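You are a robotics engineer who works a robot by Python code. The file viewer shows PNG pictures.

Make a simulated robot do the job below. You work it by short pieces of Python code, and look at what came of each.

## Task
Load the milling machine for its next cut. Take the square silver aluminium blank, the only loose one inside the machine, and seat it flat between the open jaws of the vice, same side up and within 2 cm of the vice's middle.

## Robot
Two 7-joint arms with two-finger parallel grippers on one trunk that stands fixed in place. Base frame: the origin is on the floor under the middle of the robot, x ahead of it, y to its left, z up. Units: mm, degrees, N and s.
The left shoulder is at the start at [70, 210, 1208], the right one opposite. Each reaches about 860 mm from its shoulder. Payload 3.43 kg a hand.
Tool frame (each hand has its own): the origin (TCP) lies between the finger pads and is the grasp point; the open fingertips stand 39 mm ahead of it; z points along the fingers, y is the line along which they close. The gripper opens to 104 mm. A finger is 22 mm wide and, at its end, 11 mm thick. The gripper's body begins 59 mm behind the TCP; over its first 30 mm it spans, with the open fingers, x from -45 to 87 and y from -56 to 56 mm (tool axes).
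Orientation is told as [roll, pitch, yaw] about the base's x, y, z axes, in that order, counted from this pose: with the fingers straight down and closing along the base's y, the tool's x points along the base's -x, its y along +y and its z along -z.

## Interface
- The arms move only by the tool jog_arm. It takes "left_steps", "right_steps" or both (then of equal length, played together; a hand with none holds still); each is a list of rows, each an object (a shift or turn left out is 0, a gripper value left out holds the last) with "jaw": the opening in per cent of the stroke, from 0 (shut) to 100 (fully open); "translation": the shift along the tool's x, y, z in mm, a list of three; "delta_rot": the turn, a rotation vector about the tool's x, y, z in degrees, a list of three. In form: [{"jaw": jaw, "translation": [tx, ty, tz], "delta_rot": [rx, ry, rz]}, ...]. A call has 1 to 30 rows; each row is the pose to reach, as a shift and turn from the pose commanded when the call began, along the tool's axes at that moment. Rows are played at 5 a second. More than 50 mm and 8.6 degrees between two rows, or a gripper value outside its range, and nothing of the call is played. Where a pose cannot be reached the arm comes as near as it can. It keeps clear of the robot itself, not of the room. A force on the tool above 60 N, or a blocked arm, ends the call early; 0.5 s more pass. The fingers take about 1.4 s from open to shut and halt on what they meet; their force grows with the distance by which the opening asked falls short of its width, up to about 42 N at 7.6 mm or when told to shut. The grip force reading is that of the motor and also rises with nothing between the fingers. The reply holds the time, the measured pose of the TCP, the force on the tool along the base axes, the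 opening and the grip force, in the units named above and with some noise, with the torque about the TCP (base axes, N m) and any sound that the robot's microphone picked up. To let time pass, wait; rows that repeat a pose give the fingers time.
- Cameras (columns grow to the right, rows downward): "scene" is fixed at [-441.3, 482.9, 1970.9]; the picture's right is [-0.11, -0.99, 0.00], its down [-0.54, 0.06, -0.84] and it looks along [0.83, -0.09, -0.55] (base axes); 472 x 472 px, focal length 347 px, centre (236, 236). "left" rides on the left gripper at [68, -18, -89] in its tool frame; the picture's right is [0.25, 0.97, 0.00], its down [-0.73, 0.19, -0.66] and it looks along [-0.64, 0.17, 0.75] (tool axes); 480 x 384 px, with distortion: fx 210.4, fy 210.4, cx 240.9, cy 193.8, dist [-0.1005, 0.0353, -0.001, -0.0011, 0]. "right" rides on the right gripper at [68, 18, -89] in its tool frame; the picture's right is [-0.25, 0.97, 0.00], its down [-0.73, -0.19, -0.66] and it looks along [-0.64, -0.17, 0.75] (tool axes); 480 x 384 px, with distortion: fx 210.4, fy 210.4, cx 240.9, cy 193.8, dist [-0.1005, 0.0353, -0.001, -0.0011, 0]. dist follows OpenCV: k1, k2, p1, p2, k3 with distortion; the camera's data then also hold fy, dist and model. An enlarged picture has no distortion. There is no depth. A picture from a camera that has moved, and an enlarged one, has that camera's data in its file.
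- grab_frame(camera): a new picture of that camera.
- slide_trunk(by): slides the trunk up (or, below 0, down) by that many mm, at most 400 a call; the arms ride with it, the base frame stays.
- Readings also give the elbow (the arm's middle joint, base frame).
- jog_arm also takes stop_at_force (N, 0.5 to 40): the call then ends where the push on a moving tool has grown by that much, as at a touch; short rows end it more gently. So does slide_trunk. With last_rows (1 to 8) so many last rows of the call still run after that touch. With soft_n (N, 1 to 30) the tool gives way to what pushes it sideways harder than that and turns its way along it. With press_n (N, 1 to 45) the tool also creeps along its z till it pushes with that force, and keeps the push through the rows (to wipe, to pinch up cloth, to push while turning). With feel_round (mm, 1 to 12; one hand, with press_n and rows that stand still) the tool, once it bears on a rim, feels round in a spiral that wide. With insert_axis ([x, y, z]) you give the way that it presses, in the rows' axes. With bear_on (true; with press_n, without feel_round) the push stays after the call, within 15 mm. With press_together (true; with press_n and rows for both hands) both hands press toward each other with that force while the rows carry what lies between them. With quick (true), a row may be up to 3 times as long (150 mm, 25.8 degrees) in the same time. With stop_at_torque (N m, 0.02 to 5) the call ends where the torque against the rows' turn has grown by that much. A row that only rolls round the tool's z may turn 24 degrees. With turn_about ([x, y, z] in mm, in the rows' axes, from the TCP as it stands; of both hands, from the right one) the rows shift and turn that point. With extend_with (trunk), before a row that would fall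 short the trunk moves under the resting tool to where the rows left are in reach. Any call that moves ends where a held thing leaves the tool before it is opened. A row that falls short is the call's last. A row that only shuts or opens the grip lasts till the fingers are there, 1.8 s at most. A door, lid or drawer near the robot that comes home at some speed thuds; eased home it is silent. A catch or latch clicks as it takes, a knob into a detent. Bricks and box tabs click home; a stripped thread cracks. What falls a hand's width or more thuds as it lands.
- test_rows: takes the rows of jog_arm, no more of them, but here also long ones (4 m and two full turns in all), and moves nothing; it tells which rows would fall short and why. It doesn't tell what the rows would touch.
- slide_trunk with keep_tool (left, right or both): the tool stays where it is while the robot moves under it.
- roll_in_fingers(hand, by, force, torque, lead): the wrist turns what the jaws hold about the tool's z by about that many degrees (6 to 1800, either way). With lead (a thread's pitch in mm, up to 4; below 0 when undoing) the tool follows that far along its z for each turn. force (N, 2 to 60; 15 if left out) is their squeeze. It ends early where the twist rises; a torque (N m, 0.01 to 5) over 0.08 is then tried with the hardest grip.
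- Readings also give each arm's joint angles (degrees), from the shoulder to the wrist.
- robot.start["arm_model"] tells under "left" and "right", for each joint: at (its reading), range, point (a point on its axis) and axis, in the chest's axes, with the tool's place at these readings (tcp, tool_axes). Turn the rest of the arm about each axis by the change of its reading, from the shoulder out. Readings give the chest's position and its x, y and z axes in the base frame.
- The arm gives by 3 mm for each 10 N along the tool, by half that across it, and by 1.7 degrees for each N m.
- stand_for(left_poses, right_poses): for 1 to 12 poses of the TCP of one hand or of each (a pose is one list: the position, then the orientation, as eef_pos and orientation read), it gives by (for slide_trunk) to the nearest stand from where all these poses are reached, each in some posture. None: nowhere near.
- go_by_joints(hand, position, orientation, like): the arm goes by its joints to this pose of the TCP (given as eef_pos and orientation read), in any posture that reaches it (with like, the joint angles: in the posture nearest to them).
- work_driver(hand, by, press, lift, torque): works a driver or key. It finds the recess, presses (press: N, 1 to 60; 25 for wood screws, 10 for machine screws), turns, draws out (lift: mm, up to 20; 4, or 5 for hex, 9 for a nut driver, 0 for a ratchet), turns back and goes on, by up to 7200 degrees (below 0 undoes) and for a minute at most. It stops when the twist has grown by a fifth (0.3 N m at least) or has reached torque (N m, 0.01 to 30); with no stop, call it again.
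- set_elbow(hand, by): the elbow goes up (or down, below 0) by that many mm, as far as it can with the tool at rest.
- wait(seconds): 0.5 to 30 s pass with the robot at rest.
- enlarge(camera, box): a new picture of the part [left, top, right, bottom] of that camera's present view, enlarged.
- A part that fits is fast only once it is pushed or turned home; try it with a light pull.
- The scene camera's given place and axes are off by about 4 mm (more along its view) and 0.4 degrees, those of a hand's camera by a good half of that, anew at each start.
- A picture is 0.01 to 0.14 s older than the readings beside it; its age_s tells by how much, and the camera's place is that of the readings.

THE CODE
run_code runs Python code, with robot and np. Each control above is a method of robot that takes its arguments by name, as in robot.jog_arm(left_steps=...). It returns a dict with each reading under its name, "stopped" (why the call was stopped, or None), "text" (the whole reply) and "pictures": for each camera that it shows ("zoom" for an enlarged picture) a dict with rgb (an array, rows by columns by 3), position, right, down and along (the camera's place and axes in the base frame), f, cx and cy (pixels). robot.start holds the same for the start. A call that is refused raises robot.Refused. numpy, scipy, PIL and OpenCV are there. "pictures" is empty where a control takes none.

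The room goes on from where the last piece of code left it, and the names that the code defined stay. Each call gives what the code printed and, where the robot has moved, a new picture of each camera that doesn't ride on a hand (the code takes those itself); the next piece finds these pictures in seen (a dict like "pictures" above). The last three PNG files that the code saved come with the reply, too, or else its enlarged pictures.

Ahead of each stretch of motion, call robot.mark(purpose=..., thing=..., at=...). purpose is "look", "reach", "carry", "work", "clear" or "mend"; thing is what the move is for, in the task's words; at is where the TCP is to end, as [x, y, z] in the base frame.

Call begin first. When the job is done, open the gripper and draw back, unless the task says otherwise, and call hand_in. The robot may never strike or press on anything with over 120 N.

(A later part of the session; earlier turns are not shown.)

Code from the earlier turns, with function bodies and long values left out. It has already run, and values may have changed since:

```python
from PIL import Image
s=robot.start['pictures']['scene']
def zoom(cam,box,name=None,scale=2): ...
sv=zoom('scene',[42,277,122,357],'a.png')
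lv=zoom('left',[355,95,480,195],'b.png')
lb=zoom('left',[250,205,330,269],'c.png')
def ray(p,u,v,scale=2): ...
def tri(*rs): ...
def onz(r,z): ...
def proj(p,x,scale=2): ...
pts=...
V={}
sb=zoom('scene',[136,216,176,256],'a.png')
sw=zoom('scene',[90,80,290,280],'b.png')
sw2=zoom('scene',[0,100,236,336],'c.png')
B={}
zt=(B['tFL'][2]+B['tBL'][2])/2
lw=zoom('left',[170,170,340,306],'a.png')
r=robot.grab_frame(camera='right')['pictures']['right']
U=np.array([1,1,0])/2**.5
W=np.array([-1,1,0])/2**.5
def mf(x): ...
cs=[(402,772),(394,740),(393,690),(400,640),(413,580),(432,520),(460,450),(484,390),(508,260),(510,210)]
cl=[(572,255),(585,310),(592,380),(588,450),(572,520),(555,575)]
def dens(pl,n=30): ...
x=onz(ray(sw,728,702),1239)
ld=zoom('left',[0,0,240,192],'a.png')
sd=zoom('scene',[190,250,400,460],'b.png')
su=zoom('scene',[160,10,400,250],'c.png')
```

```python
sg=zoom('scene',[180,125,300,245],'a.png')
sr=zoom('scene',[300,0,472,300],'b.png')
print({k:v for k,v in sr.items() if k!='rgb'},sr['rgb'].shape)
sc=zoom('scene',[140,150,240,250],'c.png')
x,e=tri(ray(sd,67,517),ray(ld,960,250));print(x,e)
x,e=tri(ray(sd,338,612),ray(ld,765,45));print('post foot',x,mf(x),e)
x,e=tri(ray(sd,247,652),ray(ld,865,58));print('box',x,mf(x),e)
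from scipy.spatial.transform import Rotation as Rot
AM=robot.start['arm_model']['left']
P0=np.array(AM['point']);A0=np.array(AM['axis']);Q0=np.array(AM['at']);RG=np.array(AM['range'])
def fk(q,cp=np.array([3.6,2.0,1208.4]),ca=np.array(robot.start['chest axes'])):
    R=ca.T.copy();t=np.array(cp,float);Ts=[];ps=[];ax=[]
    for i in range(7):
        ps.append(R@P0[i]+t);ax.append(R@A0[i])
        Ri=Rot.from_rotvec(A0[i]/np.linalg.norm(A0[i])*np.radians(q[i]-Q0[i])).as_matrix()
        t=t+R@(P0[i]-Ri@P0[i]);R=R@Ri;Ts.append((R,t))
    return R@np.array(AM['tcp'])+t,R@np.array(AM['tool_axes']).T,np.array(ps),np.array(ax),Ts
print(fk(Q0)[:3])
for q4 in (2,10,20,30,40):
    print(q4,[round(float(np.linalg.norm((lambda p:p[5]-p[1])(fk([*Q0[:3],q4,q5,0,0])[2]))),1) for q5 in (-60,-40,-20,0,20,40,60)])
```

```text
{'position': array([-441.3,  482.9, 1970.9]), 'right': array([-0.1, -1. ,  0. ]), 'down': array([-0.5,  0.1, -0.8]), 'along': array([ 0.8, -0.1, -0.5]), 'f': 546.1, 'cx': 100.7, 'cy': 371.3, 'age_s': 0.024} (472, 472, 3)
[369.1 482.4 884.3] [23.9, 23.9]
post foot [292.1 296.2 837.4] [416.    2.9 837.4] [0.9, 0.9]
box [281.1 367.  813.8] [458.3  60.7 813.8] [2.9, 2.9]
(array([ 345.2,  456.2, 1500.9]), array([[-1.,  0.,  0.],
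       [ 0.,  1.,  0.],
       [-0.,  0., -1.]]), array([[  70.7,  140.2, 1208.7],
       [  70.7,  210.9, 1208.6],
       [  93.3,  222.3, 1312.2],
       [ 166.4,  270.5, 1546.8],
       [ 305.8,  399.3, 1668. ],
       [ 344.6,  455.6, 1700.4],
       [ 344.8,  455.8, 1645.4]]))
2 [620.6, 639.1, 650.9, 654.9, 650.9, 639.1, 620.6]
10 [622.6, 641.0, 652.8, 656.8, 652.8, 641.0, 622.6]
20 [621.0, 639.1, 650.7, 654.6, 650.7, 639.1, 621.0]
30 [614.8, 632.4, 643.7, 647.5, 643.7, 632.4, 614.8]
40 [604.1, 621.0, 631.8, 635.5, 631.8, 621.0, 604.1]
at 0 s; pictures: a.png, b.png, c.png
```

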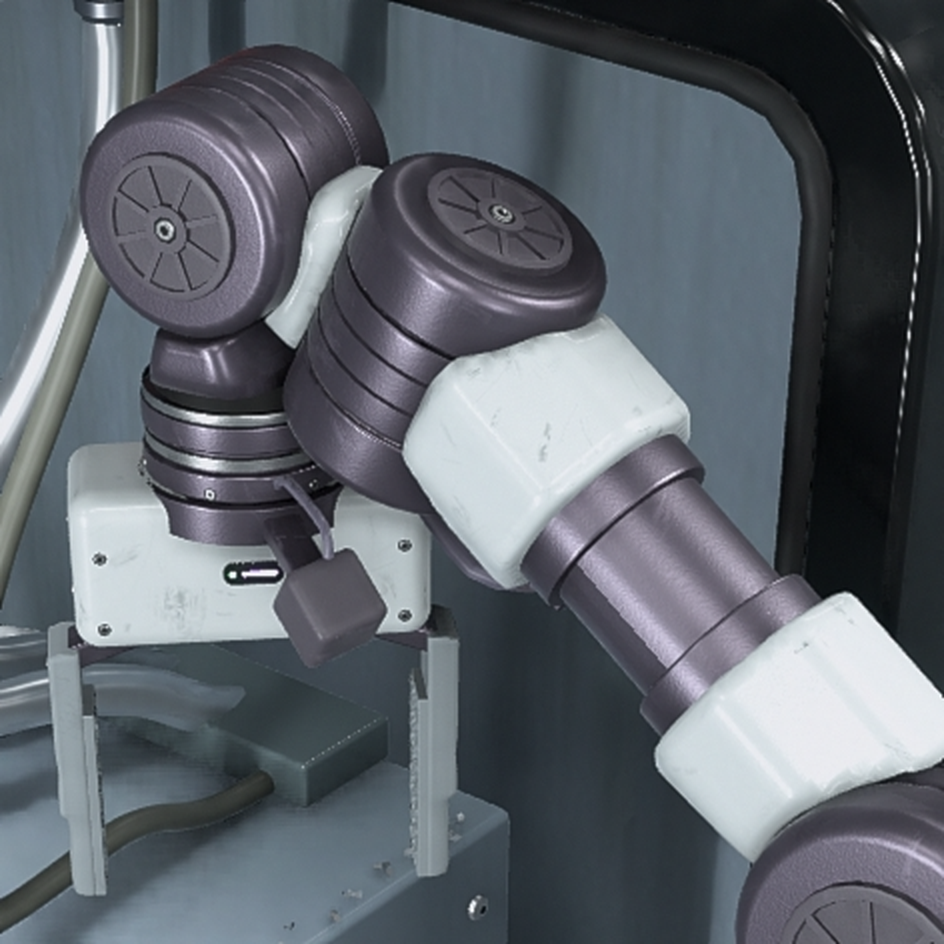

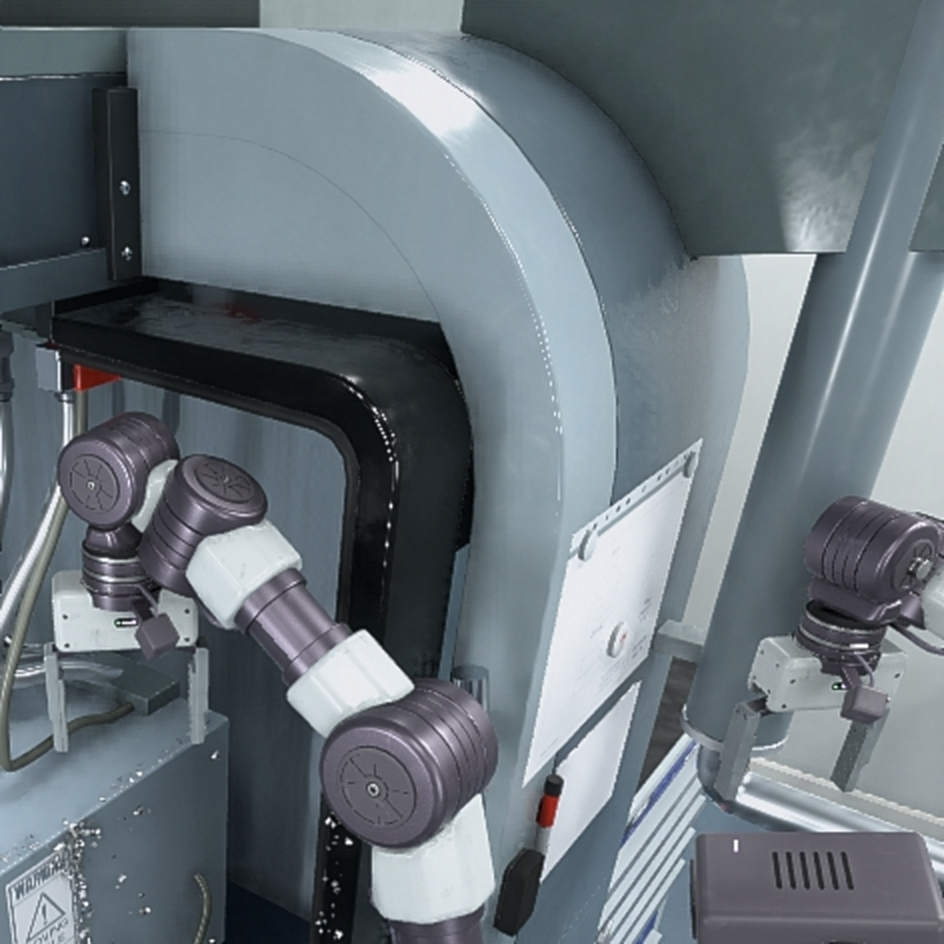

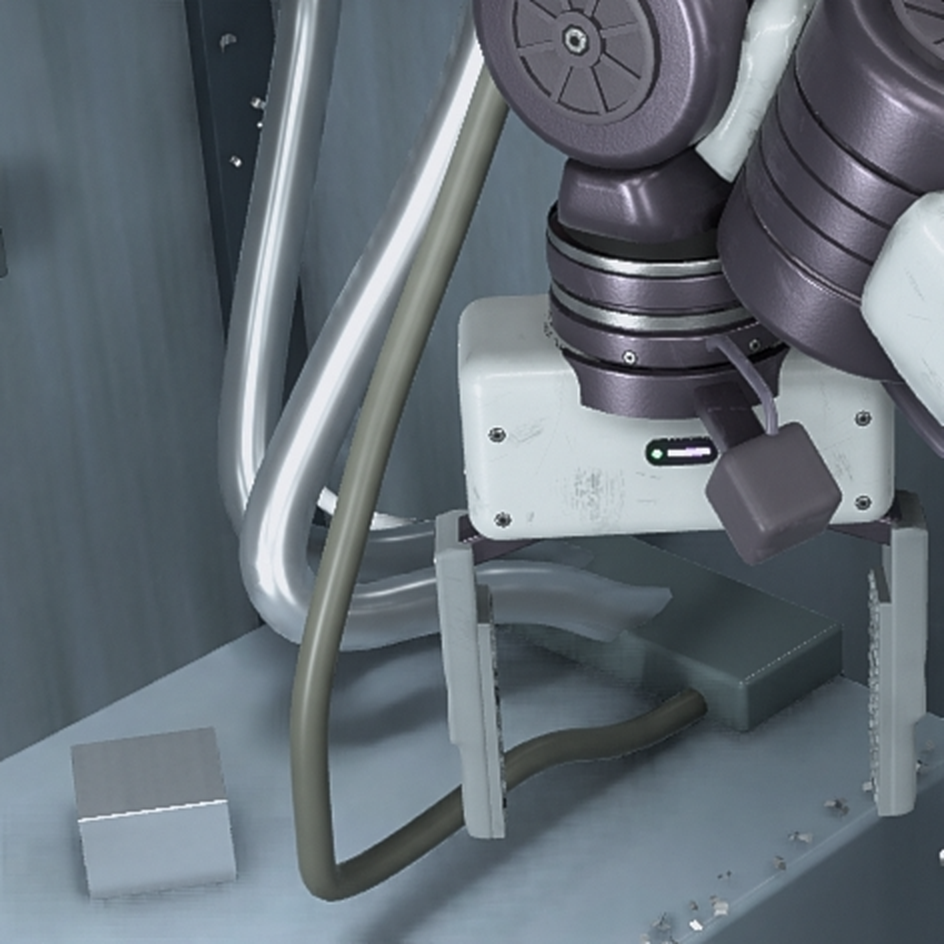

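```python
from PIL import ImageDraw
def onplane(r,n,c):
    o,d=r; return o+d*(c-o@n)/(d@n)
for k,a in {'door top rear':(112,385),'door top rear up':(112,355),'bend in':(480,520),'post in':(475,700),'post out':(528,700)}.items():
    x=onplane(ray(su,*a),W,5);print(k,x,mf(x))
for k,a in {'beam':(190,312)}.items():
    for w in (-60,-120):
        x=onplane(ray(su,*a),W,w);print(k,x,mf(x))
RD=np.diag([-1.,1,-1])
def o2R(o): return Rot.from_euler('xyz',o,degrees=True).as_matrix()@RD
def R2o(R): return Rot.from_matrix(R@RD).as_euler('xyz',degrees=True)
T0=np.array(robot.start['left_eef_pos']);R0=o2R(robot.start['left_orientation'])
def tl(a,xt,p=sg):
    x=onplane(ray(p,*a),R0[:,0],R0[:,0]@T0+xt);return R0.T@(x-T0)
for k,a,xt in (('tipL out',(75,893),11),('tipL in',(104,893),11),('tipR in',(418,876),11),('tipR out',(447,872),11),('fingL top',(48,655),11),('fingR top',(458,640),11),
  ('body low L',(78,640),25),('body low R',(428,628),25),('body top L',(70,510),25),('body low L',(78,640),35),('body top L',(70,510),35),('body top back',(72,448),-45),('body top back',(72,448),-35),('cam L',(274,600),75),('cam R',(386,605),75),('cam low',(315,668),75),('cam top',(350,548),75),('cyl L',(143,420),0)):
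    print(k,tl(a,xt))
BOX={'body':([-45,-56,-116],[35,56,-59]),'cam':([50,-38,-115],[90,2,-72])}
def boxpts(lo,hi,step=6):
    g=[np.linspace(a,b,max(2,int((b-a)/step)+1)) for a,b in zip(lo,hi)]
    G=np.array(np.meshgrid(*g)).reshape(3,-1).T
    return G[((G==lo)|(G==hi)).any(1)]
def cylpts(c,a,r,h,n=24):
    a=a/np.linalg.norm(a);e=np.cross(a,[.3,.5,.8]);e/=np.linalg.norm(e);f=np.cross(a,e)
    return np.array([c+a*z+r*(e*np.cos(t)+f*np.sin(t)) for z in np.linspace(-h,h,max(2,int(2*h/15))) for t in np.linspace(0,2*np.pi,n,endpoint=False)])
tcp,R,ps,ax,Ts=fk(Q0)
off=T0-tcp
def armparts(ps,ax,R):
    return {'j6':cylpts(ps[5],ax[5],35,42),'j5':cylpts(ps[4],ax[4],38,48),'j7':cylpts(ps[5]+R[:,2]*62,R[:,2],35,30),
      'fore':cylpts((ps[3]+ps[4])/2,ps[4]-ps[3],40,90),'j4':cylpts(ps[3],ax[3],45,50),'up':cylpts((ps[1]+ps[3])/2,ps[3]-ps[1],52,150)}
im=Image.fromarray(sg['rgb']).resize((944,944),Image.LANCZOS);d=ImageDraw.Draw(im)
for k,P in armparts(ps,ax,R).items():
    for x in P:
        u,v=proj(sg,x+off);d.ellipse([u-1,v-1,u+1,v+1],fill='red')
for k,(lo,hi) in {**BOX,'f1':([-11,52,-59],[11,63,39]),'f2':([-11,-63,-59],[11,-52,39])}.items():
    G=boxpts(lo,hi,3);G=G[((G==lo)|(G==hi)).sum(1)>=2]
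    for x in G:
        u,v=proj(sg,R0@x+T0);d.ellipse([u-1,v-1,u+1,v+1],fill='yellow')
im.save('a.png')
```

```text
door top rear [ 494.2  501.3 1759.1] [ 704.     5.  1759.1]
door top rear up [ 492.8  499.9 1778.1] [ 702.     5.  1778.1]
bend in [ 292.3  299.4 1727.4] [ 418.4    5.  1727.4]
post in [ 288.3  295.3 1619.3] [ 412.7    5.  1619.3]
post out [ 263.2  270.3 1629.7] [ 377.3    5.  1629.7]
beam [ 531.9  447.1 1796. ] [ 692.3  -60.  1796. ]
beam [ 613.8  444.1 1781.3] [ 748.  -120.  1781.3]
tipL out [11.  65.1 37.1]
tipL in [11.  55.4 37.8]
tipR in [ 11.  -51.4  38.4]
tipR out [ 11.  -61.4  37.5]
fingL top [ 11.   67.2 -54.2]
fingR top [ 11.  -64.8 -52.1]
body low L [ 25.   56.8 -66.5]
body low R [ 25.  -53.5 -64.5]
body top L [  25.    56.1 -111.1]
body low L [ 35.   56.4 -71.8]
body top L [  35.    55.7 -115.8]
body top back [ -45.    56.5 -100.4]
body top back [ -35.    56.1 -104.8]
cam L [  75.    -2.9 -102.9]
cam R [ 75.  -35.8 -99.4]
cam low [ 75.  -14.3 -79.6]
cam top [  75.   -25.4 -118.5]
cyl L [   0.    32.5 -128.7]
at 0 s; pictures: a.png
```

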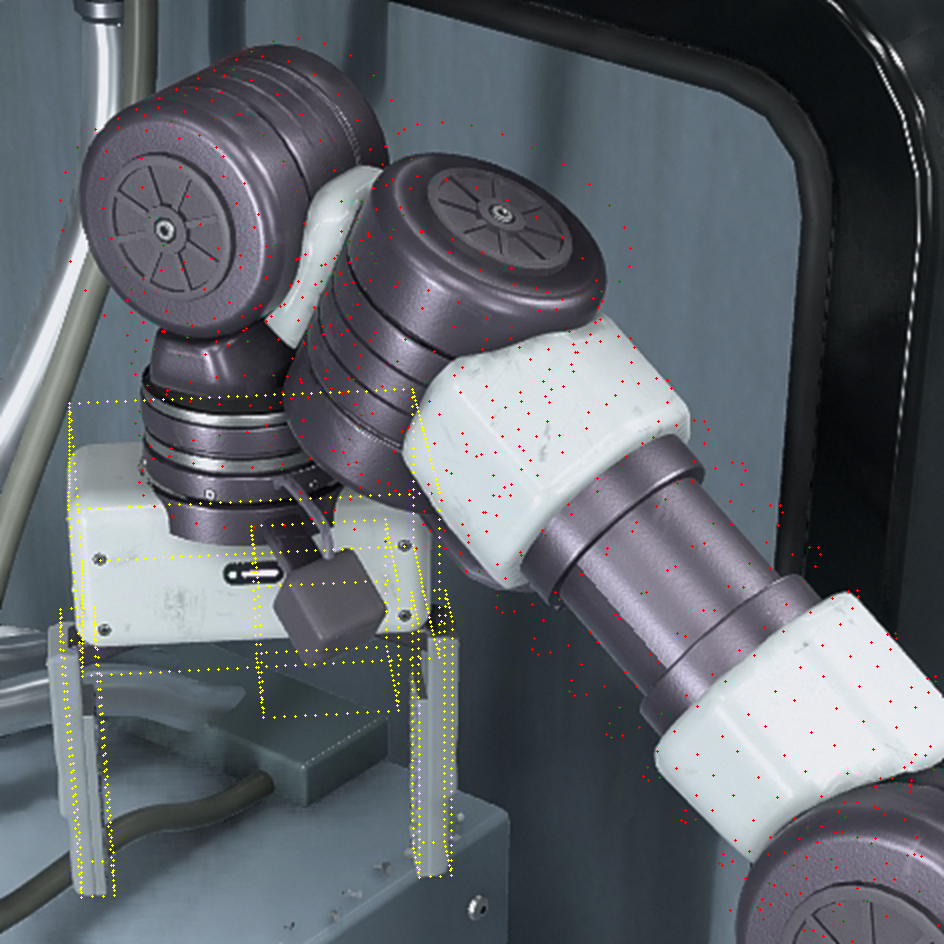

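```python
hs=[(470,628),(430,632),(400,640),(380,632),(374,605),(385,560),(410,500),(450,410),(480,330),(488,230)]
for b in [(400,510),(470,512),(500,530),(518,570)]:
    best=min(((tri(ray(sw,*a),ray(lw,*b)),a) for a in dens(hs)),key=lambda t:t[0][1][0]);print('hose',b,best,mf(best[0][0]))
print('column',tri(ray(sr,733,722),ray(r,478,490)))
cable=np.array([onplane(ray(sw,*a),U,818) for a in [(580,687),(510,705),(465,738),(425,765),(402,772)]+cs[1:]]);print(cable)
hose=np.array([onplane(ray(sw,*a),U,915) for a in hs]);print(hose)
from scipy.spatial import cKDTree
KC=cKDTree(dens(cable,40));KH=cKDTree(dens(hose,40))
BOX={'body':([-45,-56,-106],[15,56,-59]),'cam':([30,-37,-120],[88,0,-76])}
GP={k:boxpts(*v,4) for k,v in BOX.items()}
GP['cyl']=cylpts(np.array([0,0,-130.]),np.array([0,0,1.]),33,40)
def grip_pts(wd):
    return {**GP,'fing':np.vstack([boxpts([-11,wd/2,-59],[11,wd/2+14,39],4),boxpts([-11,-wd/2-14,-59],[11,-wd/2,39],4)])}
def Rty(t,y): return o2R([0,-t,y])
def clear(p,R,wd):
    o={}
    for k,G in grip_pts(wd).items():
        X=G@R.T+p;o[k]=(round(KC.query(X)[0].min()-6.5),round(KH.query(X)[0].min()-14))
    w=p-R[:,2]*199.5;o['wrist']=(round(KC.query(w)[0]-6.5-52),round(KH.query(w)[0]-14-52))
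    return o
BC=np.array([678.6,659.3,1239.]);BY=8.3
def grasp(t,yaw=BY,c=BC,low=18.5):
    tr=np.radians(t);f=30.6*np.sin(tr)-2.3*np.cos(tr)
    return c+np.array([-f*np.cos(np.radians(yaw)),-f*np.sin(np.radians(yaw)),low+39*np.cos(tr)+11*np.sin(tr)]),Rty(t,yaw)
for t in (32,35,38,40,43,46):
    p,R=grasp(t);w=p-R[:,2]*199.5
    print(t,p,[round(np.linalg.norm(w-[70.7,210.9,1208.6+h])) for h in (100,150,200,230)],clear(p,R,84))
    pv,Rv=grasp(t,45,np.array([388.4,882.6,1207.2]))
    print(robot.stand_for(left_poses=[[*map(float,p),0,-t,BY],[*map(float,p+[0,0,50]),0,-t,BY],[*map(float,pv),0,-t,45]])['text'])
```

```text
hose (400, 510) ((array([ 669.6,  539.6, 1352.6]), [0.0, 0.0]), array([454.8, 629.5])) [ 855.1  -91.9 1352.6]
hose (470, 512) ((array([ 626. ,  553.6, 1376.1]), [0.0, 0.0]), array([432.8, 631.7])) [ 834.1  -51.2 1376.1]
hose (500, 530) ((array([ 721.2,  599.4, 1324.3]), [0.0, 0.0]), array([382.8, 633.1])) [ 933.8  -86.1 1324.3]
hose (518, 570) ((array([ 709.2,  601.8, 1348.9]), [0.0, 0.0]), array([375.9, 613.4])) [ 927.   -76.  1348.9]
column (array([ 466.2, -184.2, 1356.1]), [3.4, 3.4])
[[ 712.6  444.2 1268.5]
 [ 655.4  501.4 1290.5]
 [ 620.1  536.7 1285.2]
 [ 590.2  566.6 1282.6]
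 [ 574.3  582.6 1288.3]
 [ 571.5  585.3 1318.5]
 [ 574.6  582.2 1359. ]
 [ 582.7  574.1 1395. ]
 [ 595.1  561.7 1435.4]
 [ 611.2  545.6 1473.1]
 [ 633.7  523.2 1514.8]
 [ 652.8  504.  1550.4]
 [ 674.9  482.  1633.7]
 [ 678.2  478.6 1666.2]]
[[ 762.3  531.8 1301.7]
 [ 731.2  562.8 1317.3]
 [ 708.7  585.4 1324.1]
 [ 695.2  598.8 1339.8]
 [ 693.2  600.8 1364.9]
 [ 704.4  589.6 1397.4]
 [ 726.3  567.7 1436.4]
 [ 761.   533.  1493.9]
 [ 787.6  506.4 1546.7]
 [ 798.7  495.4 1619.2]]
32 [ 664.5  657.2 1296.4] [671, 661, 654, 653] {'body': (22, 1), 'cam': (14, 76), 'cyl': (36, 50), 'fing': (54, 17), 'wrist': (34, 102)}
by: None
35 [ 663.1  657.  1295.8] [661, 651, 646, 644] {'body': (18, 6), 'cam': (14, 80), 'cyl': (33, 54), 'fing': (50, 20), 'wrist': (35, 108)}
by: None
38 [ 661.8  656.8 1295. ] [651, 642, 637, 636] {'body': (13, 11), 'cam': (14, 84), 'cyl': (31, 58), 'fing': (47, 23), 'wrist': (35, 113)}
by: None
40 [ 660.9  656.7 1294.4] [645, 636, 631, 630] {'body': (10, 14), 'cam': (14, 87), 'cyl': (29, 61), 'fing': (45, 24), 'wrist': (36, 117)}
by: None
43 [ 659.6  656.5 1293.5] [636, 628, 624, 623] {'body': (6, 19), 'cam': (14, 90), 'cyl': (27, 65), 'fing': (42, 27), 'wrist': (37, 121)}
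by: None
46 [ 658.4  656.4 1292.5] [628, 620, 616, 616] {'body': (2, 24), 'cam': (14, 94), 'cyl': (24, 70), 'fing': (39, 29), 'wrist': (39, 126)}
by: 200.0
at 0 s; pictures: scene
```

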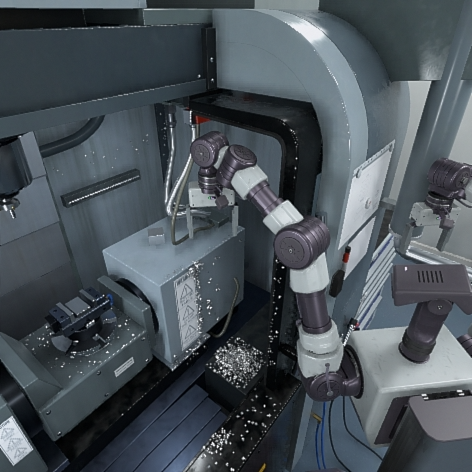

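```python
hose=np.array([onplane(ray(sw,*a),U,928) for a in hs]);KH=cKDTree(dens(hose,40))
def mkrows(poses,p0,R0,jaws=None):
    rows=[]
    for i,(p,R) in enumerate(poses):
        row={'translation':[float(x) for x in R0.T@(p-p0)],'delta_rot':[float(x) for x in Rot.from_matrix(R0.T@R).as_rotvec(degrees=True)]}
        if jaws is not None: row['jaw']=float(jaws[i] if hasattr(jaws,'__len__') else jaws)
        rows.append(row)
    return rows
for t in (30,34,37,40,43):
    p,R=grasp(t)
    res=robot.test_rows(left_steps=mkrows([(np.array([480,660,1400.]),R),(np.array([480,660,1200.]),R),(p+[0,20,-160],R),(p-[0,0,200],R)],T0,R0))
    print(t,{k:v for k,v in res.items() if k!='pictures'})
    print(robot.stand_for(left_poses=[[*map(float,p),0,-t,BY]])['text'])
```

```text
30 {'stopped': None, 'text': 'left hand would fall short: row 1, 3, 4 (row 1: joint 3 at its end (1 is at the shoulder); short by 33.0 mm and 4.0 degrees; no clear posture reaches the last pose from here; it does with the tool turned by [21.0, -18.0, 11.0] degrees about the base axes; with extend_with the robot looks for a place from which the rows are in reach)', 'left hand would fall short': 'row 1, 3, 4 (row 1: joint 3 at its end (1 is at the shoulder); short by 33.0 mm and 4.0 degrees; no clear posture reaches the last pose from here; it does with the tool turned by [21.0, -18.0, 11.0] degrees about the base axes; with extend_with the robot looks for a place from which the rows are in reach)'}
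by: None
34 {'stopped': None, 'text': 'left hand would fall short: row 3, 4 (row 3: joint 3, 7 at its end (1 is at the shoulder); short by 63.0 mm and 0.0 degrees; another posture of the arm reaches the last pose; with extend_with the robot looks for a place from which the rows are in reach)', 'left hand would fall short': 'row 3, 4 (row 3: joint 3, 7 at its end (1 is at the shoulder); short by 63.0 mm and 0.0 degrees; another posture of the arm reaches the last pose; with extend_with the robot looks for a place from which the rows are in reach)'}
by: None
37 {'stopped': None, 'text': 'left hand would fall short: row 3, 4 (row 3: joint 3, 7 at its end (1 is at the shoulder); short by 52.0 mm and 0.0 degrees; another posture of the arm reaches the last pose; with extend_with the robot looks for a place from which the rows are in reach)', 'left hand would fall short': 'row 3, 4 (row 3: joint 3, 7 at its end (1 is at the shoulder); short by 52.0 mm and 0.0 degrees; another posture of the arm reaches the last pose; with extend_with the robot looks for a place from which the rows are in reach)'}
by: None
40 {'stopped': None, 'text': 'left hand would fall short: row 1, 3, 4 (row 1: joint 1, 3 at its end (1 is at the shoulder); short by 108.0 mm and 18.0 degrees; another posture of the arm reaches the last pose; with extend_with the robot looks for a place from which the rows are in reach)', 'left hand would fall short': 'row 1, 3, 4 (row 1: joint 1, 3 at its end (1 is at the shoulder); short by 108.0 mm and 18.0 degrees; another posture of the arm reaches the last pose; with extend_with the robot looks for a place from which the rows are in reach)'}
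by: None
43 {'stopped': None, 'text': 'left hand would fall short: row 1, 2, 3, 4 (row 1: joint 1, 3 at its end (1 is at the shoulder); short by 138.0 mm and 23.0 degrees; another posture of the arm reaches the last pose; with extend_with the robot looks for a place from which the rows are in reach)', 'left hand would fall short': 'row 1, 2, 3, 4 (row 1: joint 1, 3 at its end (1 is at the shoulder); short by 138.0 mm and 23.0 degrees; another posture of the arm reaches the last pose; with extend_with the robot looks for a place from which the rows are in reach)'}
by: None
at 0 s; pictures: scene
```

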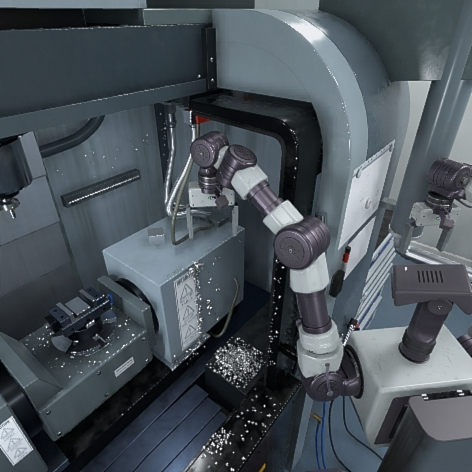

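```python
from scipy.optimize import least_squares
CP=np.array([3.6,2.0,1208.4])
def ik(p,R,h,q0,q3=None,bounds=True):
    def f(q):
        t,Rr,*_=fk(q,CP+[0,0,h])
        e=np.r_[t-p,Rot.from_matrix(Rr@R.T).as_rotvec(degrees=True)*3]
        return np.r_[e,(q[2]-q3)*1.0 if q3 is not None else 0,(q-q0)*1e-3]
    lo,hi=(RG[:,0],RG[:,1]) if bounds else (np.array([-400,-400,-400,11,-400,-400,-400.]),np.full(7,400.))
    s_=least_squares(f,np.clip(q0,lo+.01,hi-.01),bounds=(lo,hi))
    return s_.x,np.linalg.norm(s_.fun[:6])
VC=np.array([388.4,882.6,1207.2])
for nm,(p,R) in {'grasp':grasp(38),'vice':grasp(38,45,VC)}.items():
  for h in (180,):
    q=np.array([110,30,140,40,0,70,120.])
    for q3 in range(145,-61,-15):
        q,e=ik(p,R,h,q,q3,False);ps=fk(q,CP+[0,0,h])[2]
        print(nm,h,q,round(e,1),'ok' if ((q>RG[:,0])&(q<RG[:,1])).all() else '--',mf(ps[3]))
```

```text
grasp 180 [112.1  42.1 147.1  21.9  48.5  35.7 190.8] 5.2 -- [ 548.3  103.7 1460. ]
grasp 180 [110.6  40.6 133.1  19.3  57.1  24.9 202.8] 10.2 -- [ 548.5  100.4 1458.9]
grasp 180 [108.5  39.5 117.6  15.4  63.2  11.8 214.7] 14.0 -- [ 549.    98.3 1456.8]
grasp 180 [106.5  38.9 101.   11.2  66.   -2.8 226.2] 16.0 -- [ 549.1   97.3 1456.3]
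grasp 180 [104.7  37.   84.3  11.   66.2 -18.4 235.3] 16.3 -- [ 548.3   86.1 1459.2]
grasp 180 [102.2  35.5  67.3  11.   63.8 -34.7 245.8] 14.4 -- [ 547.9   73.9 1457.8]
grasp 180 [ 99.2  34.8  51.   11.   57.4 -50.3 258.9] 9.7 -- [ 548.2   64.3 1451.8]
grasp 180 [ 96.6  35.3  38.1  11.   47.1 -61.9 273.7] 2.6 -- [ 549.    60.7 1444.5]
grasp 180 [ 82.   33.6  28.2  32.8  23.5 -82.3 300.5] 1.5 -- [ 550.7   41.9 1375.2]
grasp 180 [ 83.6  34.4  25.2  29.4  21.2 -81.7 304. ] 7.6 -- [ 551.5   45.6 1384.4]
grasp 180 [ 91.4  47.6  -2.5  11.  -50.8 -58.8 374.9] 5.0 -- [ 553.4  114.5 1425. ]
grasp 180 [ 93.5  48.9 -16.9  11.  -58.8 -48.2 387. ] 10.6 -- [ 552.5  116.  1432.4]
grasp 180 [ 96.3  49.6 -32.8  11.  -63.5 -36.3 396.9] 14.1 -- [ 551.4  114.  1440.7]
grasp 180 [ 97.9  49.7 -41.9  11.  -64.8 -29.1 400. ] 16.0 -- [ 550.9  111.9 1444.6]
vice 180 [158.4  63.9 145.   51.8 -11.9  29.6 140.9] 0.0 ok [ 482.9  277.1 1510.4]
vice 180 [148.7  58.9 130.   51.6  13.8  29.4 163.7] 0.0 ok [ 494.4  250.9 1518.4]
vice 180 [134.7  56.7 115.   44.6  40.4  22.7 189.4] 0.0 -- [ 512.5  226.8 1500.7]
vice 180 [122.   57.8 100.   32.8  58.3   9.8 212.3] 0.0 -- [ 523.2  222.5 1471.1]
vice 180 [114.   59.8  85.   22.3  65.6  -5.2 229.5] 0.0 -- [ 524.8  228.9 1453.2]
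vice 180 [108.   59.8  70.   18.4  66.9 -21.6 241.9] 0.0 -- [ 527.7  224.7 1446.3]
vice 180 [ 98.2  57.6  55.   22.3  65.6 -42.7 253.4] 0.0 -- [ 537.4  203.6 1430. ]
vice 180 [ 71.8  55.6  40.6  39.4  49.8 -76.9 282.7] 0.3 -- [ 543.2  185.  1353. ]
vice 180 [ 75.2  56.8  36.4  34.8  49.9 -76.1 284.2] 7.2 -- [ 543.3  189.  1366.5]
vice 180 [ 95.9  61.8  26.6  11.   45.7 -63.9 287.6] 18.2 -- [ 532.6  217.4 1431.6]
vice 180 [ 94.4  62.4  20.9  11.   38.3 -68.3 297.1] 23.8 -- [ 533.   217.2 1428.8]
vice 180 [ 93.   63.3  15.4  11.   27.6 -72.  309.3] 30.1 -- [ 532.6  219.5 1425.9]
vice 180 [ 97.4  76.7 -32.7  11.  -61.1 -42.4 400. ] 5.9 -- [ 507.1  274.6 1426.5]
vice 180 [100.1  76.9 -38.9  11.  -61.9 -39.2 400. ] 10.9 -- [ 506.9  274.3 1429.3]
at 0 s; pictures: none, as the robot has not moved
```

```python
def patch(t,depth=18.5):
    tr=np.radians(t);X,Z=np.meshgrid(np.linspace(-11,11,45),np.linspace(-30,39,140))
    hgt=-X*np.sin(tr)-Z*np.cos(tr);m=hgt<hgt.min()+depth
    return (Z*np.sin(tr)-X*np.cos(tr))[m].mean()
def grasp(t,yaw=BY,c=BC,low=18.5,fw=0,lat=0):
    tr=np.radians(t);f=patch(t,37-low)-fw;cy,sy=np.cos(np.radians(yaw)),np.sin(np.radians(yaw))
    return c+np.array([-f*cy-lat*sy,-f*sy+lat*cy,low+39*np.cos(tr)+11*np.sin(tr)]),Rty(t,yaw)
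for t in (45,50,55,60,65):
  for h in (-60,0,80,160,230):
    p,R=grasp(t,6,lat=3);o=[]
    for q3 in (145,130):
        q,e=ik(p,R,h,np.array([130,40,140,40,40,30,170.]),q3,False);o.append((q,round(e,1)))
    print(t,h,*o)
```

```text
45 -60 (array([134.7,  39.1, 159.3,  21.1,  28.4,  55.5, 172.2]), np.float64(27.2)) (array([135.5,  37.8, 147.3,  22.7,  40.9,  47.4, 184.7]), np.float64(33.6))
45 0 (array([130.9,  40.7, 153.9,  23.2,  38.3,  48.9, 179.2]), np.float64(17.0)) (array([130.3,  39.2, 140.5,  22.7,  50.2,  39.2, 192. ]), np.float64(23.6))
45 80 (array([123. ,  42.6, 148. ,  23.1,  48.1,  39. , 186.4]), np.float64(6.8)) (array([121.5,  41.1, 134.1,  20.5,  57.6,  28.1, 198.6]), np.float64(12.3))
45 160 (array([113.2,  44.1, 145. ,  21.3,  52.9,  29. , 190.5]), np.float64(0.0)) (array([111.2,  42.8, 131. ,  17.6,  60. ,  17.8, 202.3]), np.float64(4.1))
45 230 (array([109.5,  42.2, 145. ,  31.8,  48.3,  18.8, 183.2]), np.float64(0.0)) (array([101.5,  43.7, 130.1,  15. ,  59. ,   9.3, 204.7]), np.float64(0.5))
50 -60 (array([135.1,  40.1, 155.4,  22.2,  35.5,  49.3, 177.6]), np.float64(20.5)) (array([134.9,  38.6, 142.1,  22.2,  47.5,  39.9, 190.5]), np.float64(27.0))
50 0 (array([130.4,  41.7, 149.9,  23.1,  44.5,  42.3, 183.9]), np.float64(10.6)) (array([129.2,  40.1, 136.1,  21.2,  54.9,  31.7, 196.4]), np.float64(16.4))
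50 80 (array([121.8,  43.7, 145. ,  21.9,  52.5,  32.3, 189.5]), np.float64(0.1)) (array([120. ,  42.4, 131.2,  18.7,  60.1,  21.2, 201. ]), np.float64(4.6))
50 160 (array([121.7,  41.1, 145. ,  41.1,  44.5,  19.5, 175.7]), np.float64(0.0)) (array([115.5,  39.5, 130. ,  32.1,  56.7,   9.8, 192.6]), np.float64(0.0))
50 230 (array([113. ,  41.4, 145. ,  41.7,  45.8,  10.5, 176.1]), np.float64(0.0)) (array([107.6,  38.7, 130. ,  35.4,  55. ,   0.2, 191.1]), np.float64(0.0))
55 -60 (array([134.8,  41. , 151.5,  22.3,  41.9,  42.7, 182.4]), np.float64(14.1)) (array([133.8,  39.5, 137.5,  20.8,  52.5,  32.4, 195.2]), np.float64(20.0))
55 0 (array([129.4,  42.8, 146.6,  22.2,  49.5,  35.5, 187.6]), np.float64(4.0)) (array([127.8,  41.3, 132.7,  19.4,  58.1,  24.6, 199.4]), np.float64(9.0))
55 80 (array([130.5,  40.7, 145. ,  41.8,  43.3,  22.7, 174.5]), np.float64(0.0)) (array([123.9,  39.4, 130. ,  31.9,  56.9,  13.3, 192.2]), np.float64(0.0))
55 160 (array([123.8,  41.1, 145. ,  47.9,  43.4,  11.7, 170.7]), np.float64(0.0)) (array([117.8,  37.6, 130. ,  42.1,  54.5,   1.7, 185.6]), np.float64(0.0))
55 230 (array([113.9,  41.4, 145. ,  46.8,  45.7,   2.8, 172.3]), np.float64(0.0)) (array([108.5,  37.5, 130. ,  42.4,  54. ,  -7.8, 186.4]), np.float64(0.0))
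60 -60 (array([133.8,  42. , 148.1,  21.6,  46.9,  35.9, 186.3]), np.float64(7.7)) (array([132.4,  40.6, 133.9,  19.2,  55.8,  25.1, 198.6]), np.float64(12.8))
60 0 (array([134.2,  41.2, 145. ,  33.9,  45.8,  26.9, 179.7]), np.float64(0.0)) (array([126.2,  42.7, 130.4,  17.6,  59.9,  17.8, 201.4]), np.float64(1.6))
60 80 (array([132.6,  40.7, 145. ,  48.6,  42. ,  14.9, 169.5]), np.float64(0.0)) (array([126.5,  37.4, 130. ,  42.5,  54.2,   5.1, 184.8]), np.float64(0.0))
60 160 (array([124.3,  41.5, 145. ,  52. ,  44. ,   4.3, 167.5]), np.float64(0.0)) (array([118.2,  37. , 130. ,  47.6,  54. ,  -6.1, 181.8]), np.float64(0.0))
60 230 (array([113.3,  41.8, 145. ,  49.8,  46.9,  -4.7, 169.9]), np.float64(0.0)) (array([107.9,  37. , 130. ,  46.4,  53.9, -15.6, 183.6]), np.float64(0.0))
65 -60 (array([132.3,  43.2, 145.5,  20.3,  50.7,  29.1, 189.2]), np.float64(1.5)) (array([130.7,  41.8, 131.4,  17.4,  57.7,  18.2, 200.9]), np.float64(5.7))
65 0 (array([137.7,  40.4, 145. ,  43.6,  42.7,  18.5, 172.7]), np.float64(0.0)) (array([131.7,  38.2, 130. ,  35.9,  55. ,   9. , 189. ]), np.float64(0.0))
65 80 (array([133.2,  41.2, 145. ,  52.8,  42.5,   7.4, 166.3]), np.float64(0.0)) (array([126.9,  36.7, 130. ,  48. ,  53.6,  -2.7, 180.8]), np.float64(0.0))
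65 160 (array([123.5,  42.1, 145. ,  54.4,  45.7,  -3. , 165.5]), np.float64(0.0)) (array([117.3,  36.8, 130. ,  50.7,  54.4, -13.8, 179.4]), np.float64(0.0))
65 230 (array([111.7,  42.2, 145. ,  51. ,  48.6, -12. , 168.6]), np.float64(0.0)) (array([106.3,  36.8, 130. ,  48.5,  54.1, -23.4, 182.3]), np.float64(0.0))
at 0 s; pictures: none, as the robot has not moved
```

```python
FL=Rot.from_euler('z',180,degrees=True).as_matrix()
TILT=68
def gr(*a,**k):
    p,R=grasp(*a,**k);return p,R@FL
pg,Rg=gr(TILT,lat=12)
pv,Rv=gr(TILT,45,VC)
print(pg,R2o(Rg),clear(pg,Rg,100),pv)
for nm,p,R in (('g',pg,Rg),('g+',pg+[0,10,25],Rg),('v',pv,Rv)):
    q=np.array([130,40,140,40,40,30,0.])
    for q3 in (145,135,125,115,100,85,70):
        q,e=ik(p,R,0,q,q3);print(nm,q,round(e,1),mf(fk(q)[2][3]))
def trap(n,a=0.2):
    tt=np.linspace(0,1,2001);v=np.minimum(1,np.minimum(tt/a,(1-tt)/a));c=np.cumsum(v);c/=c[-1]
    return np.interp(np.arange(1,n+1)/n,tt,c)
def bez(P,s_):
    P=[np.array(x,float) for x in P]
    while len(P)>1: P=[a+(b-a)*s_ for a,b in zip(P[:-1],P[1:])]
    return P[0]
rv=Rot.from_matrix(R0.T@Rg).as_rotvec(degrees=True);print(rv,np.linalg.norm(rv))
if rv[2]<0: rv=-rv/np.linalg.norm(rv)*(360-np.linalg.norm(rv))
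plook=np.array([550,690,1335.])
S=trap(30,0.2)
poses=[(bez([T0,[395,670,1375],plook],s_),R0@Rot.from_rotvec(rv*s_,degrees=True).as_matrix()) for s_ in S]
rows1=mkrows(poses,T0,R0)
for row,s_ in zip(rows1,S): row['delta_rot']=[float(x) for x in rv*s_]
def postclear(q):
    tcp,R,ps,ax,_=fk(q);X=np.vstack(list(armparts(ps,ax,R).values()))
    u=X@U;w=X@W
    return round(np.hypot(np.maximum(0,np.maximum(377-u,u-418)),np.maximum(0,w-10)).min())
q=Q0.copy()
for p,R in poses:
    q,e=ik(p,R,0,q)
    print(p,q,round(e,1),mf(fk(q)[2][3]),postclear(q),min(v[0] for v in clear(p,R,104).values()))
print(robot.test_rows(left_steps=rows1)['text'])
```

```text
[ 657.9  668.4 1282.3] [   0.    68.  -171.7] {'body': (7, 81), 'cam': (66, 100), 'cyl': (31, 114), 'fing': (29, 34), 'wrist': (57, 172)} [ 374.9  869.1 1250.5]
g [138.8  40.2 145.   47.8  39.9  13.2  -9.7] 0.0 [ 504.8  136.2 1388.1]
g [134.9  37.8 135.   44.   48.1   7.4   0.7] 0.0 [ 509.6  120.4 1382.4]
g [131.   36.  125.   40.2  54.4   0.4  10.4] 0.0 [ 514.4  107.5 1374.6]
g [127.4  34.6 115.   36.9  58.9  -7.5  19.3] 0.0 [ 518.7   97.  1366.5]
g [122.4  32.9 100.   33.4  62.5 -20.6  31.3] 0.0 [ 523.5   82.9 1355.5]
g [117.5  31.1  85.   32.6  63.3 -34.8  42.6] 0.0 [ 527.2   66.7 1344.2]
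g [111.4  29.1  70.   34.8  61.2 -50.   54.7] 0.0 [ 531.3   46.5 1326.7]
g+ [136.3  41.9 145.   37.   43.   18.7  -3.3] 0.0 [ 512.3  139.9 1374. ]
g+ [132.1  41.1 135.   30.7  51.2  12.9   8.7] 0.0 [ 518.8  132.3 1362.8]
g+ [128.1  41.3 125.   23.1  56.9   6.1  20.4] 0.0 [ 525.   131.1 1349.5]
g+ [124.   43.6 115.   11.9  60.   -0.7  33.6] 0.0 [ 531.1  141.5 1331.4]
g+ [122.5  42.9 100.    8.6  60.2 -12.8  44.7] 0.4 [ 530.5  140.6 1333.3]
g+ [121.   38.7  85.   14.4  59.8 -27.4  51.7] 0.0 [ 528.4  117.3 1343.8]
g+ [116.6  34.5  70.   21.6  57.7 -43.6  60.5] 0.0 [ 529.4   86.3 1342. ]
v [170.   47.  119.7  69.5  15.2   2.  -20.7] 11.3 [ 433.3  257.6 1425.7]
v [170.   46.8 117.9  69.9  17.7   1.5 -20.1] 7.3 [ 432.5  257.9 1426.3]
v [170.   46.7 116.4  70.1  20.    1.1 -19.6] 3.6 [ 431.9  258.3 1426.6]
v [170.   46.7 114.9  70.2  22.1   0.7 -19.1] 0.0 [ 431.5  258.8 1426.7]
v [151.7  42.7 100.   66.7  41.7  -8.7   2. ] 0.0 [ 468.9  200.8 1418.2]
v [134.9  41.6  85.   62.9  55.1 -22.8  20.8] 0.0 [ 503.5  160.2 1383.7]
v [118.8  42.6  70.   60.   62.6 -40.1  38.8] 0.0 [ 530.4  137.5 1334.5]
[-96.8   7.  143.2] 172.9779942027978
[ 348.2  456.5 1497.1] [167.4   6.  134.7  52.7 -10.6 114.3 124.3] 0.0 [ 309.2   71.8 1546.5] 17 229
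[ 349.2  461.  1494.6] [167.4   5.9 134.4  53.4  -9.6 112.9 123.4] 0.0 [ 308.9   71.7 1546.6] 18 225
[ 351.   468.3 1490.4] [167.4   5.8 133.8  54.5  -7.9 110.6 121.9] 0.0 [ 308.4   71.3 1546.8] 18 220
[ 353.5  478.4 1484.5] [167.4   5.6 132.9  56.2  -5.5 107.3 119.8] 0.0 [ 307.5   70.6 1547. ] 19 212
[ 356.9  491.  1477.2] [167.3   5.1 131.6  58.4  -2.6 102.9 117. ] 0.0 [ 306.1   69.  1547.3] 19 202
[ 361.4  505.8 1468.5] [167.1   4.5 129.8  61.2   0.9  97.2 113.4] 0.0 [ 304.1   66.1 1547.7] 19 189
[ 366.6  521.4 1459.2] [166.7   3.7 127.6  64.3   4.4  90.8 109.2] 0.0 [ 302.1   62.  1547.9] 17 177
[ 372.3  536.2 1450.3] [166.2   2.8 125.3  67.5   7.5  84.1 104.7] 0.0 [ 300.3   57.1 1547.8] 15 165
[ 378.2  550.4 1441.6] [165.6   1.9 123.   70.6  10.3  77.1  99.9] 0.0 [ 299.1   51.7 1547.5] 12 154
[ 384.6  563.9 1433.2] [164.8   1.1 120.9  73.7  12.7  70.1  94.9] 0.0 [ 298.7   46.4 1546.8] 10 144
[ 391.3  576.8 1425.2] [164.1   0.6 118.9  76.7  14.8  62.9  89.5] 0.0 [ 299.1   41.7 1545.9] 7 134
[ 398.5  588.9 1417.4] [163.4   0.3 117.2  79.6  16.7  55.8  84. ] 0.0 [ 300.6   38.2 1544.8] 7 124
[ 405.9  600.4 1409.9] [162.7   0.3 115.8  82.2  18.4  48.7  78.3] 0.0 [ 303.3   36.1 1543.6] 8 115
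[ 413.8  611.2 1402.6] [162.1   0.7 114.6  84.4  20.1  41.9  72.5] 0.0 [ 307.2   35.8 1542.3] 7 106
[ 422.   621.3 1395.7] [161.5   1.4 113.7  86.3  21.9  35.3  66.4] 0.0 [ 312.4   37.5 1540.9] 6 97
[ 430.6  630.8 1389.1] [161.1   2.6 113.   87.8  23.8  29.1  60.2] 0.0 [ 319.    41.1 1539.3] 0 88
[ 439.6  639.5 1382.7] [160.7   4.1 112.4  88.8  25.9  23.3  53.8] 0.0 [ 326.9   46.7 1537.2] 0 80
[ 449.   647.6 1376.6] [160.3   6.  112.1  89.2  28.3  18.1  47.2] 0.0 [ 336.1   54.2 1534.6] 0 72
[ 458.7  655.1 1370.8] [160.    8.3 111.8  89.   31.   13.6  40.5] 0.0 [ 346.5   63.4 1531.2] 3 65
[ 468.8  661.8 1365.4] [159.6  10.9 111.7  88.2  34.    9.8  33.6] 0.0 [ 358.1   74.2 1526.7] 7 59
[ 479.3  667.9 1360.1] [159.2  13.8 111.7  86.6  37.3   6.9  26.8] 0.0 [ 370.8   86.  1520.8] 15 53
[ 490.2  673.2 1355.2] [158.6  17.  111.9  84.2  40.8   4.8  20.2] 0.0 [ 384.3   98.6 1513.2] 24 48
[ 501.4  677.9 1350.6] [157.9  20.4 112.3  81.   44.5   3.7  13.9] 0.0 [ 398.6  111.5 1503.7] 37 44
[ 513.   682.  1346.3] [156.9  24.  112.9  76.9  48.3   3.4   8.2] 0.0 [ 413.7  124.6 1492.1] 50 40
[ 524.   685.1 1342.5] [155.7  27.4 113.8  72.1  51.7   3.8   3.5] 0.0 [ 427.9  136.5 1479.4] 62 37
[ 533.2  687.2 1339.7] [154.6  30.5 114.8  67.4  54.5   4.8   0.2] 0.0 [ 440.   146.3 1467.1] 70 36
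[ 540.5  688.6 1337.6] [153.5  32.9 115.8  63.2  56.6   5.9  -2. ] 0.0 [ 449.6  154.1 1456.2] 73 35
[ 545.7  689.4 1336.1] [152.6  34.8 116.8  59.8  58.    6.9  -3.3] 0.0 [ 456.7  159.7 1447.5] 76 34
[ 548.9  689.9 1335.3] [152.   36.  117.5  57.6  58.9   7.6  -4. ] 0.0 [ 461.   163.2 1441.8] 77 34
[ 550.  690. 1335.] [151.8  36.4 117.7  56.8  59.2   7.9  -4.2] 0.0 [ 462.4  164.3 1439.9] 77 34
every row is in reach
at 0 s; pictures: scene
```

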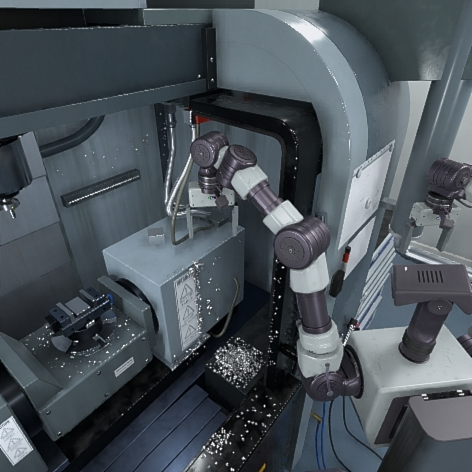

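```python
def ik5(p,R,q0,q5,h=0):
    def f(q):
        t,Rr,*_=fk(q,CP+[0,0,h])
        return np.r_[t-p,Rot.from_matrix(Rr@R.T).as_rotvec(degrees=True)*3,(q[4]-q5)*.1,(q-q0)*1e-3]
    s_=least_squares(f,np.clip(q0,RG[:,0]+.01,RG[:,1]-.01),bounds=(RG[:,0],RG[:,1]));return s_.x
def sim(poses,q,wd=104,every=2):
    for i,(p,R) in enumerate(poses):
        q,e=ik(p,R,0,q)
        if i%every==every-1: print(p,q,round(e,1),mf(fk(q)[2][3]),[postclear(ik5(p,R,q,q[4]+d)) for d in(0,15,30)],min(v[0] for v in clear(p,R,wd).values()))
    return q
def steps(poses,p0,R0):
    P=[(p0,R0)]+poses
    return (max(np.linalg.norm(b[0]-a[0]) for a,b in zip(P[:-1],P[1:])),max(np.degrees(Rot.from_matrix(a[1].T@b[1]).magnitude()) for a,b in zip(P[:-1],P[1:])))
def unwrap(rows):
    prev=np.zeros(3)
    for row in rows:
        v=np.array(row['delta_rot']);n=np.linalg.norm(v)
        if n>90:
            alt=-v/n*(360-n)
            if np.linalg.norm(alt-prev)<np.linalg.norm(v-prev): v=alt
        row['delta_rot']=[float(x) for x in v];prev=v
    return rows
w0=T0-R0[:,2]*199.5;w1=plook-Rg[:,2]*199.5;print(w0,w1)
S=trap(30,0.2)
Rmis=Rot.from_matrix(RD.T@R0).as_rotvec()
poses=[]
for s_ in S:
    az=8.3+30*(1-s_)   # azimuth of the lean
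    R=Rot.from_rotvec(np.array([np.sin(np.radians(az)),-np.cos(np.radians(az)),0])*TILT*s_,degrees=True).as_matrix()@Rot.from_euler('z',-171.7*s_,degrees=True).as_matrix()@RD@Rot.from_rotvec(Rmis*(1-s_)).as_matrix()
    w=bez([w0,[290,630,1500],w1],s_)
    poses.append((w+R[:,2]*199.5,R))
print(steps(poses,T0,R0),R2o(poses[-1][1]))
sim(poses,Q0.copy())
rows1=unwrap(mkrows(poses,T0,R0))
print(robot.test_rows(left_steps=rows1)['text'])
```

```text
[ 348.2  454.7 1697.5] [ 367.   663.3 1409.7]
(np.float64(22.83677157267128), np.float64(7.675761769921248)) [   0.    68.  -171.7]
[ 348.9  461.9 1492.5] [168.2   6.4 135.3  54.1 -10.1 112.4 123.2] 0.0 [ 307.8   76.3 1547.3] [22, 34, 35] 225
[ 352.5  482.  1476.7] [170.    7.6 136.   58.3  -7.1 105.6 119. ] 0.0 [ 305.3   89.2 1548.8] [37, 37, 38] 207
[ 360.   513.5 1452.4] [170.    8.7 136.4  62.5 -18.7  96.2  95.7] 0.0 [ 309.8   93.9 1547.4] [41, 41, 41] 179
[ 371.2  548.  1426.4] [170.   13.3 143.2  63.1 -40.9  85.8  63.8] 0.0 [ 328.   110.3 1540.8] [47, 47, 47] 150
[ 384.7  578.7 1403.7] [170.   18.5 147.   62.1 -42.3  78.6  49.3] 7.8 [ 348.2  131.3 1530.8] [63, 63, 63] 126
[ 400.2  605.6 1384.4] [170.   22.4 147.   62.4 -32.4  72.9  43. ] 15.9 [ 362.7  148.2 1521.5] [78, 78, 78] 106
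[ 417.4  628.7 1368.3] [170.   26.  147.   62.7 -23.9  66.9  35.3] 20.8 [ 375.8  163.8 1511.4] [93, 93, 93] 90
[ 435.9  648.  1355.4] [169.1  22.6 122.7  72.1  30.4  48.8  55.3] 0.0 [ 366.   158.4 1517.9] [92, 71, 51] 76
[ 455.5  663.6 1345.5] [167.2  25.4 121.3  71.   35.4  41.2  43.2] 0.0 [ 382.9  163.9 1507.1] [91, 70, 49] 64
[ 475.9  675.4 1338.5] [164.9  28.2 120.5  69.3  40.2  34.1  31.3] 0.0 [ 400.   168.4 1494.8] [90, 70, 50] 54
[ 496.8  683.7 1334.3] [162.4  31.  120.3  66.9  44.7  27.3  19.6] 0.0 [ 416.8  171.9 1481.3] [89, 70, 53] 46
[ 518.1  688.6 1332.8] [159.6  33.7 120.7  64.1  48.9  20.8   8.1] 0.0 [ 433.3  174.1 1466.7] [87, 68, 50] 40
[ 535.8  690.2 1333.4] [156.9  35.8 121.4  61.2  52.1  15.6  -1.2] 0.0 [ 446.6  174.9 1453.7] [86, 65, 45] 36
[ 546.5  690.2 1334.5] [155.2  37.  122.   59.4  53.9  12.5  -6.7] 0.0 [ 454.4  174.8 1445.6] [84, 63, 41] 35
[ 550.  690. 1335.] [154.6  37.3 122.2  58.7  54.5  11.5  -8.5] 0.0 [ 457.   174.7 1442.9] [84, 62, 39] 34
left hand would fall short: row 9, 10, 11, 12, 13, 14, 15, 16, 17, 18, 19, 20, 21, 22, 23, 24, 25 (row 9: joint 1, 3 at its end (1 is at the shoulder); short by 4.0 mm and 2.0 degrees; another posture of the arm reaches the last pose; with extend_with the robot looks for a place from which the rows are in reach)
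at 0 s; pictures: scene
```

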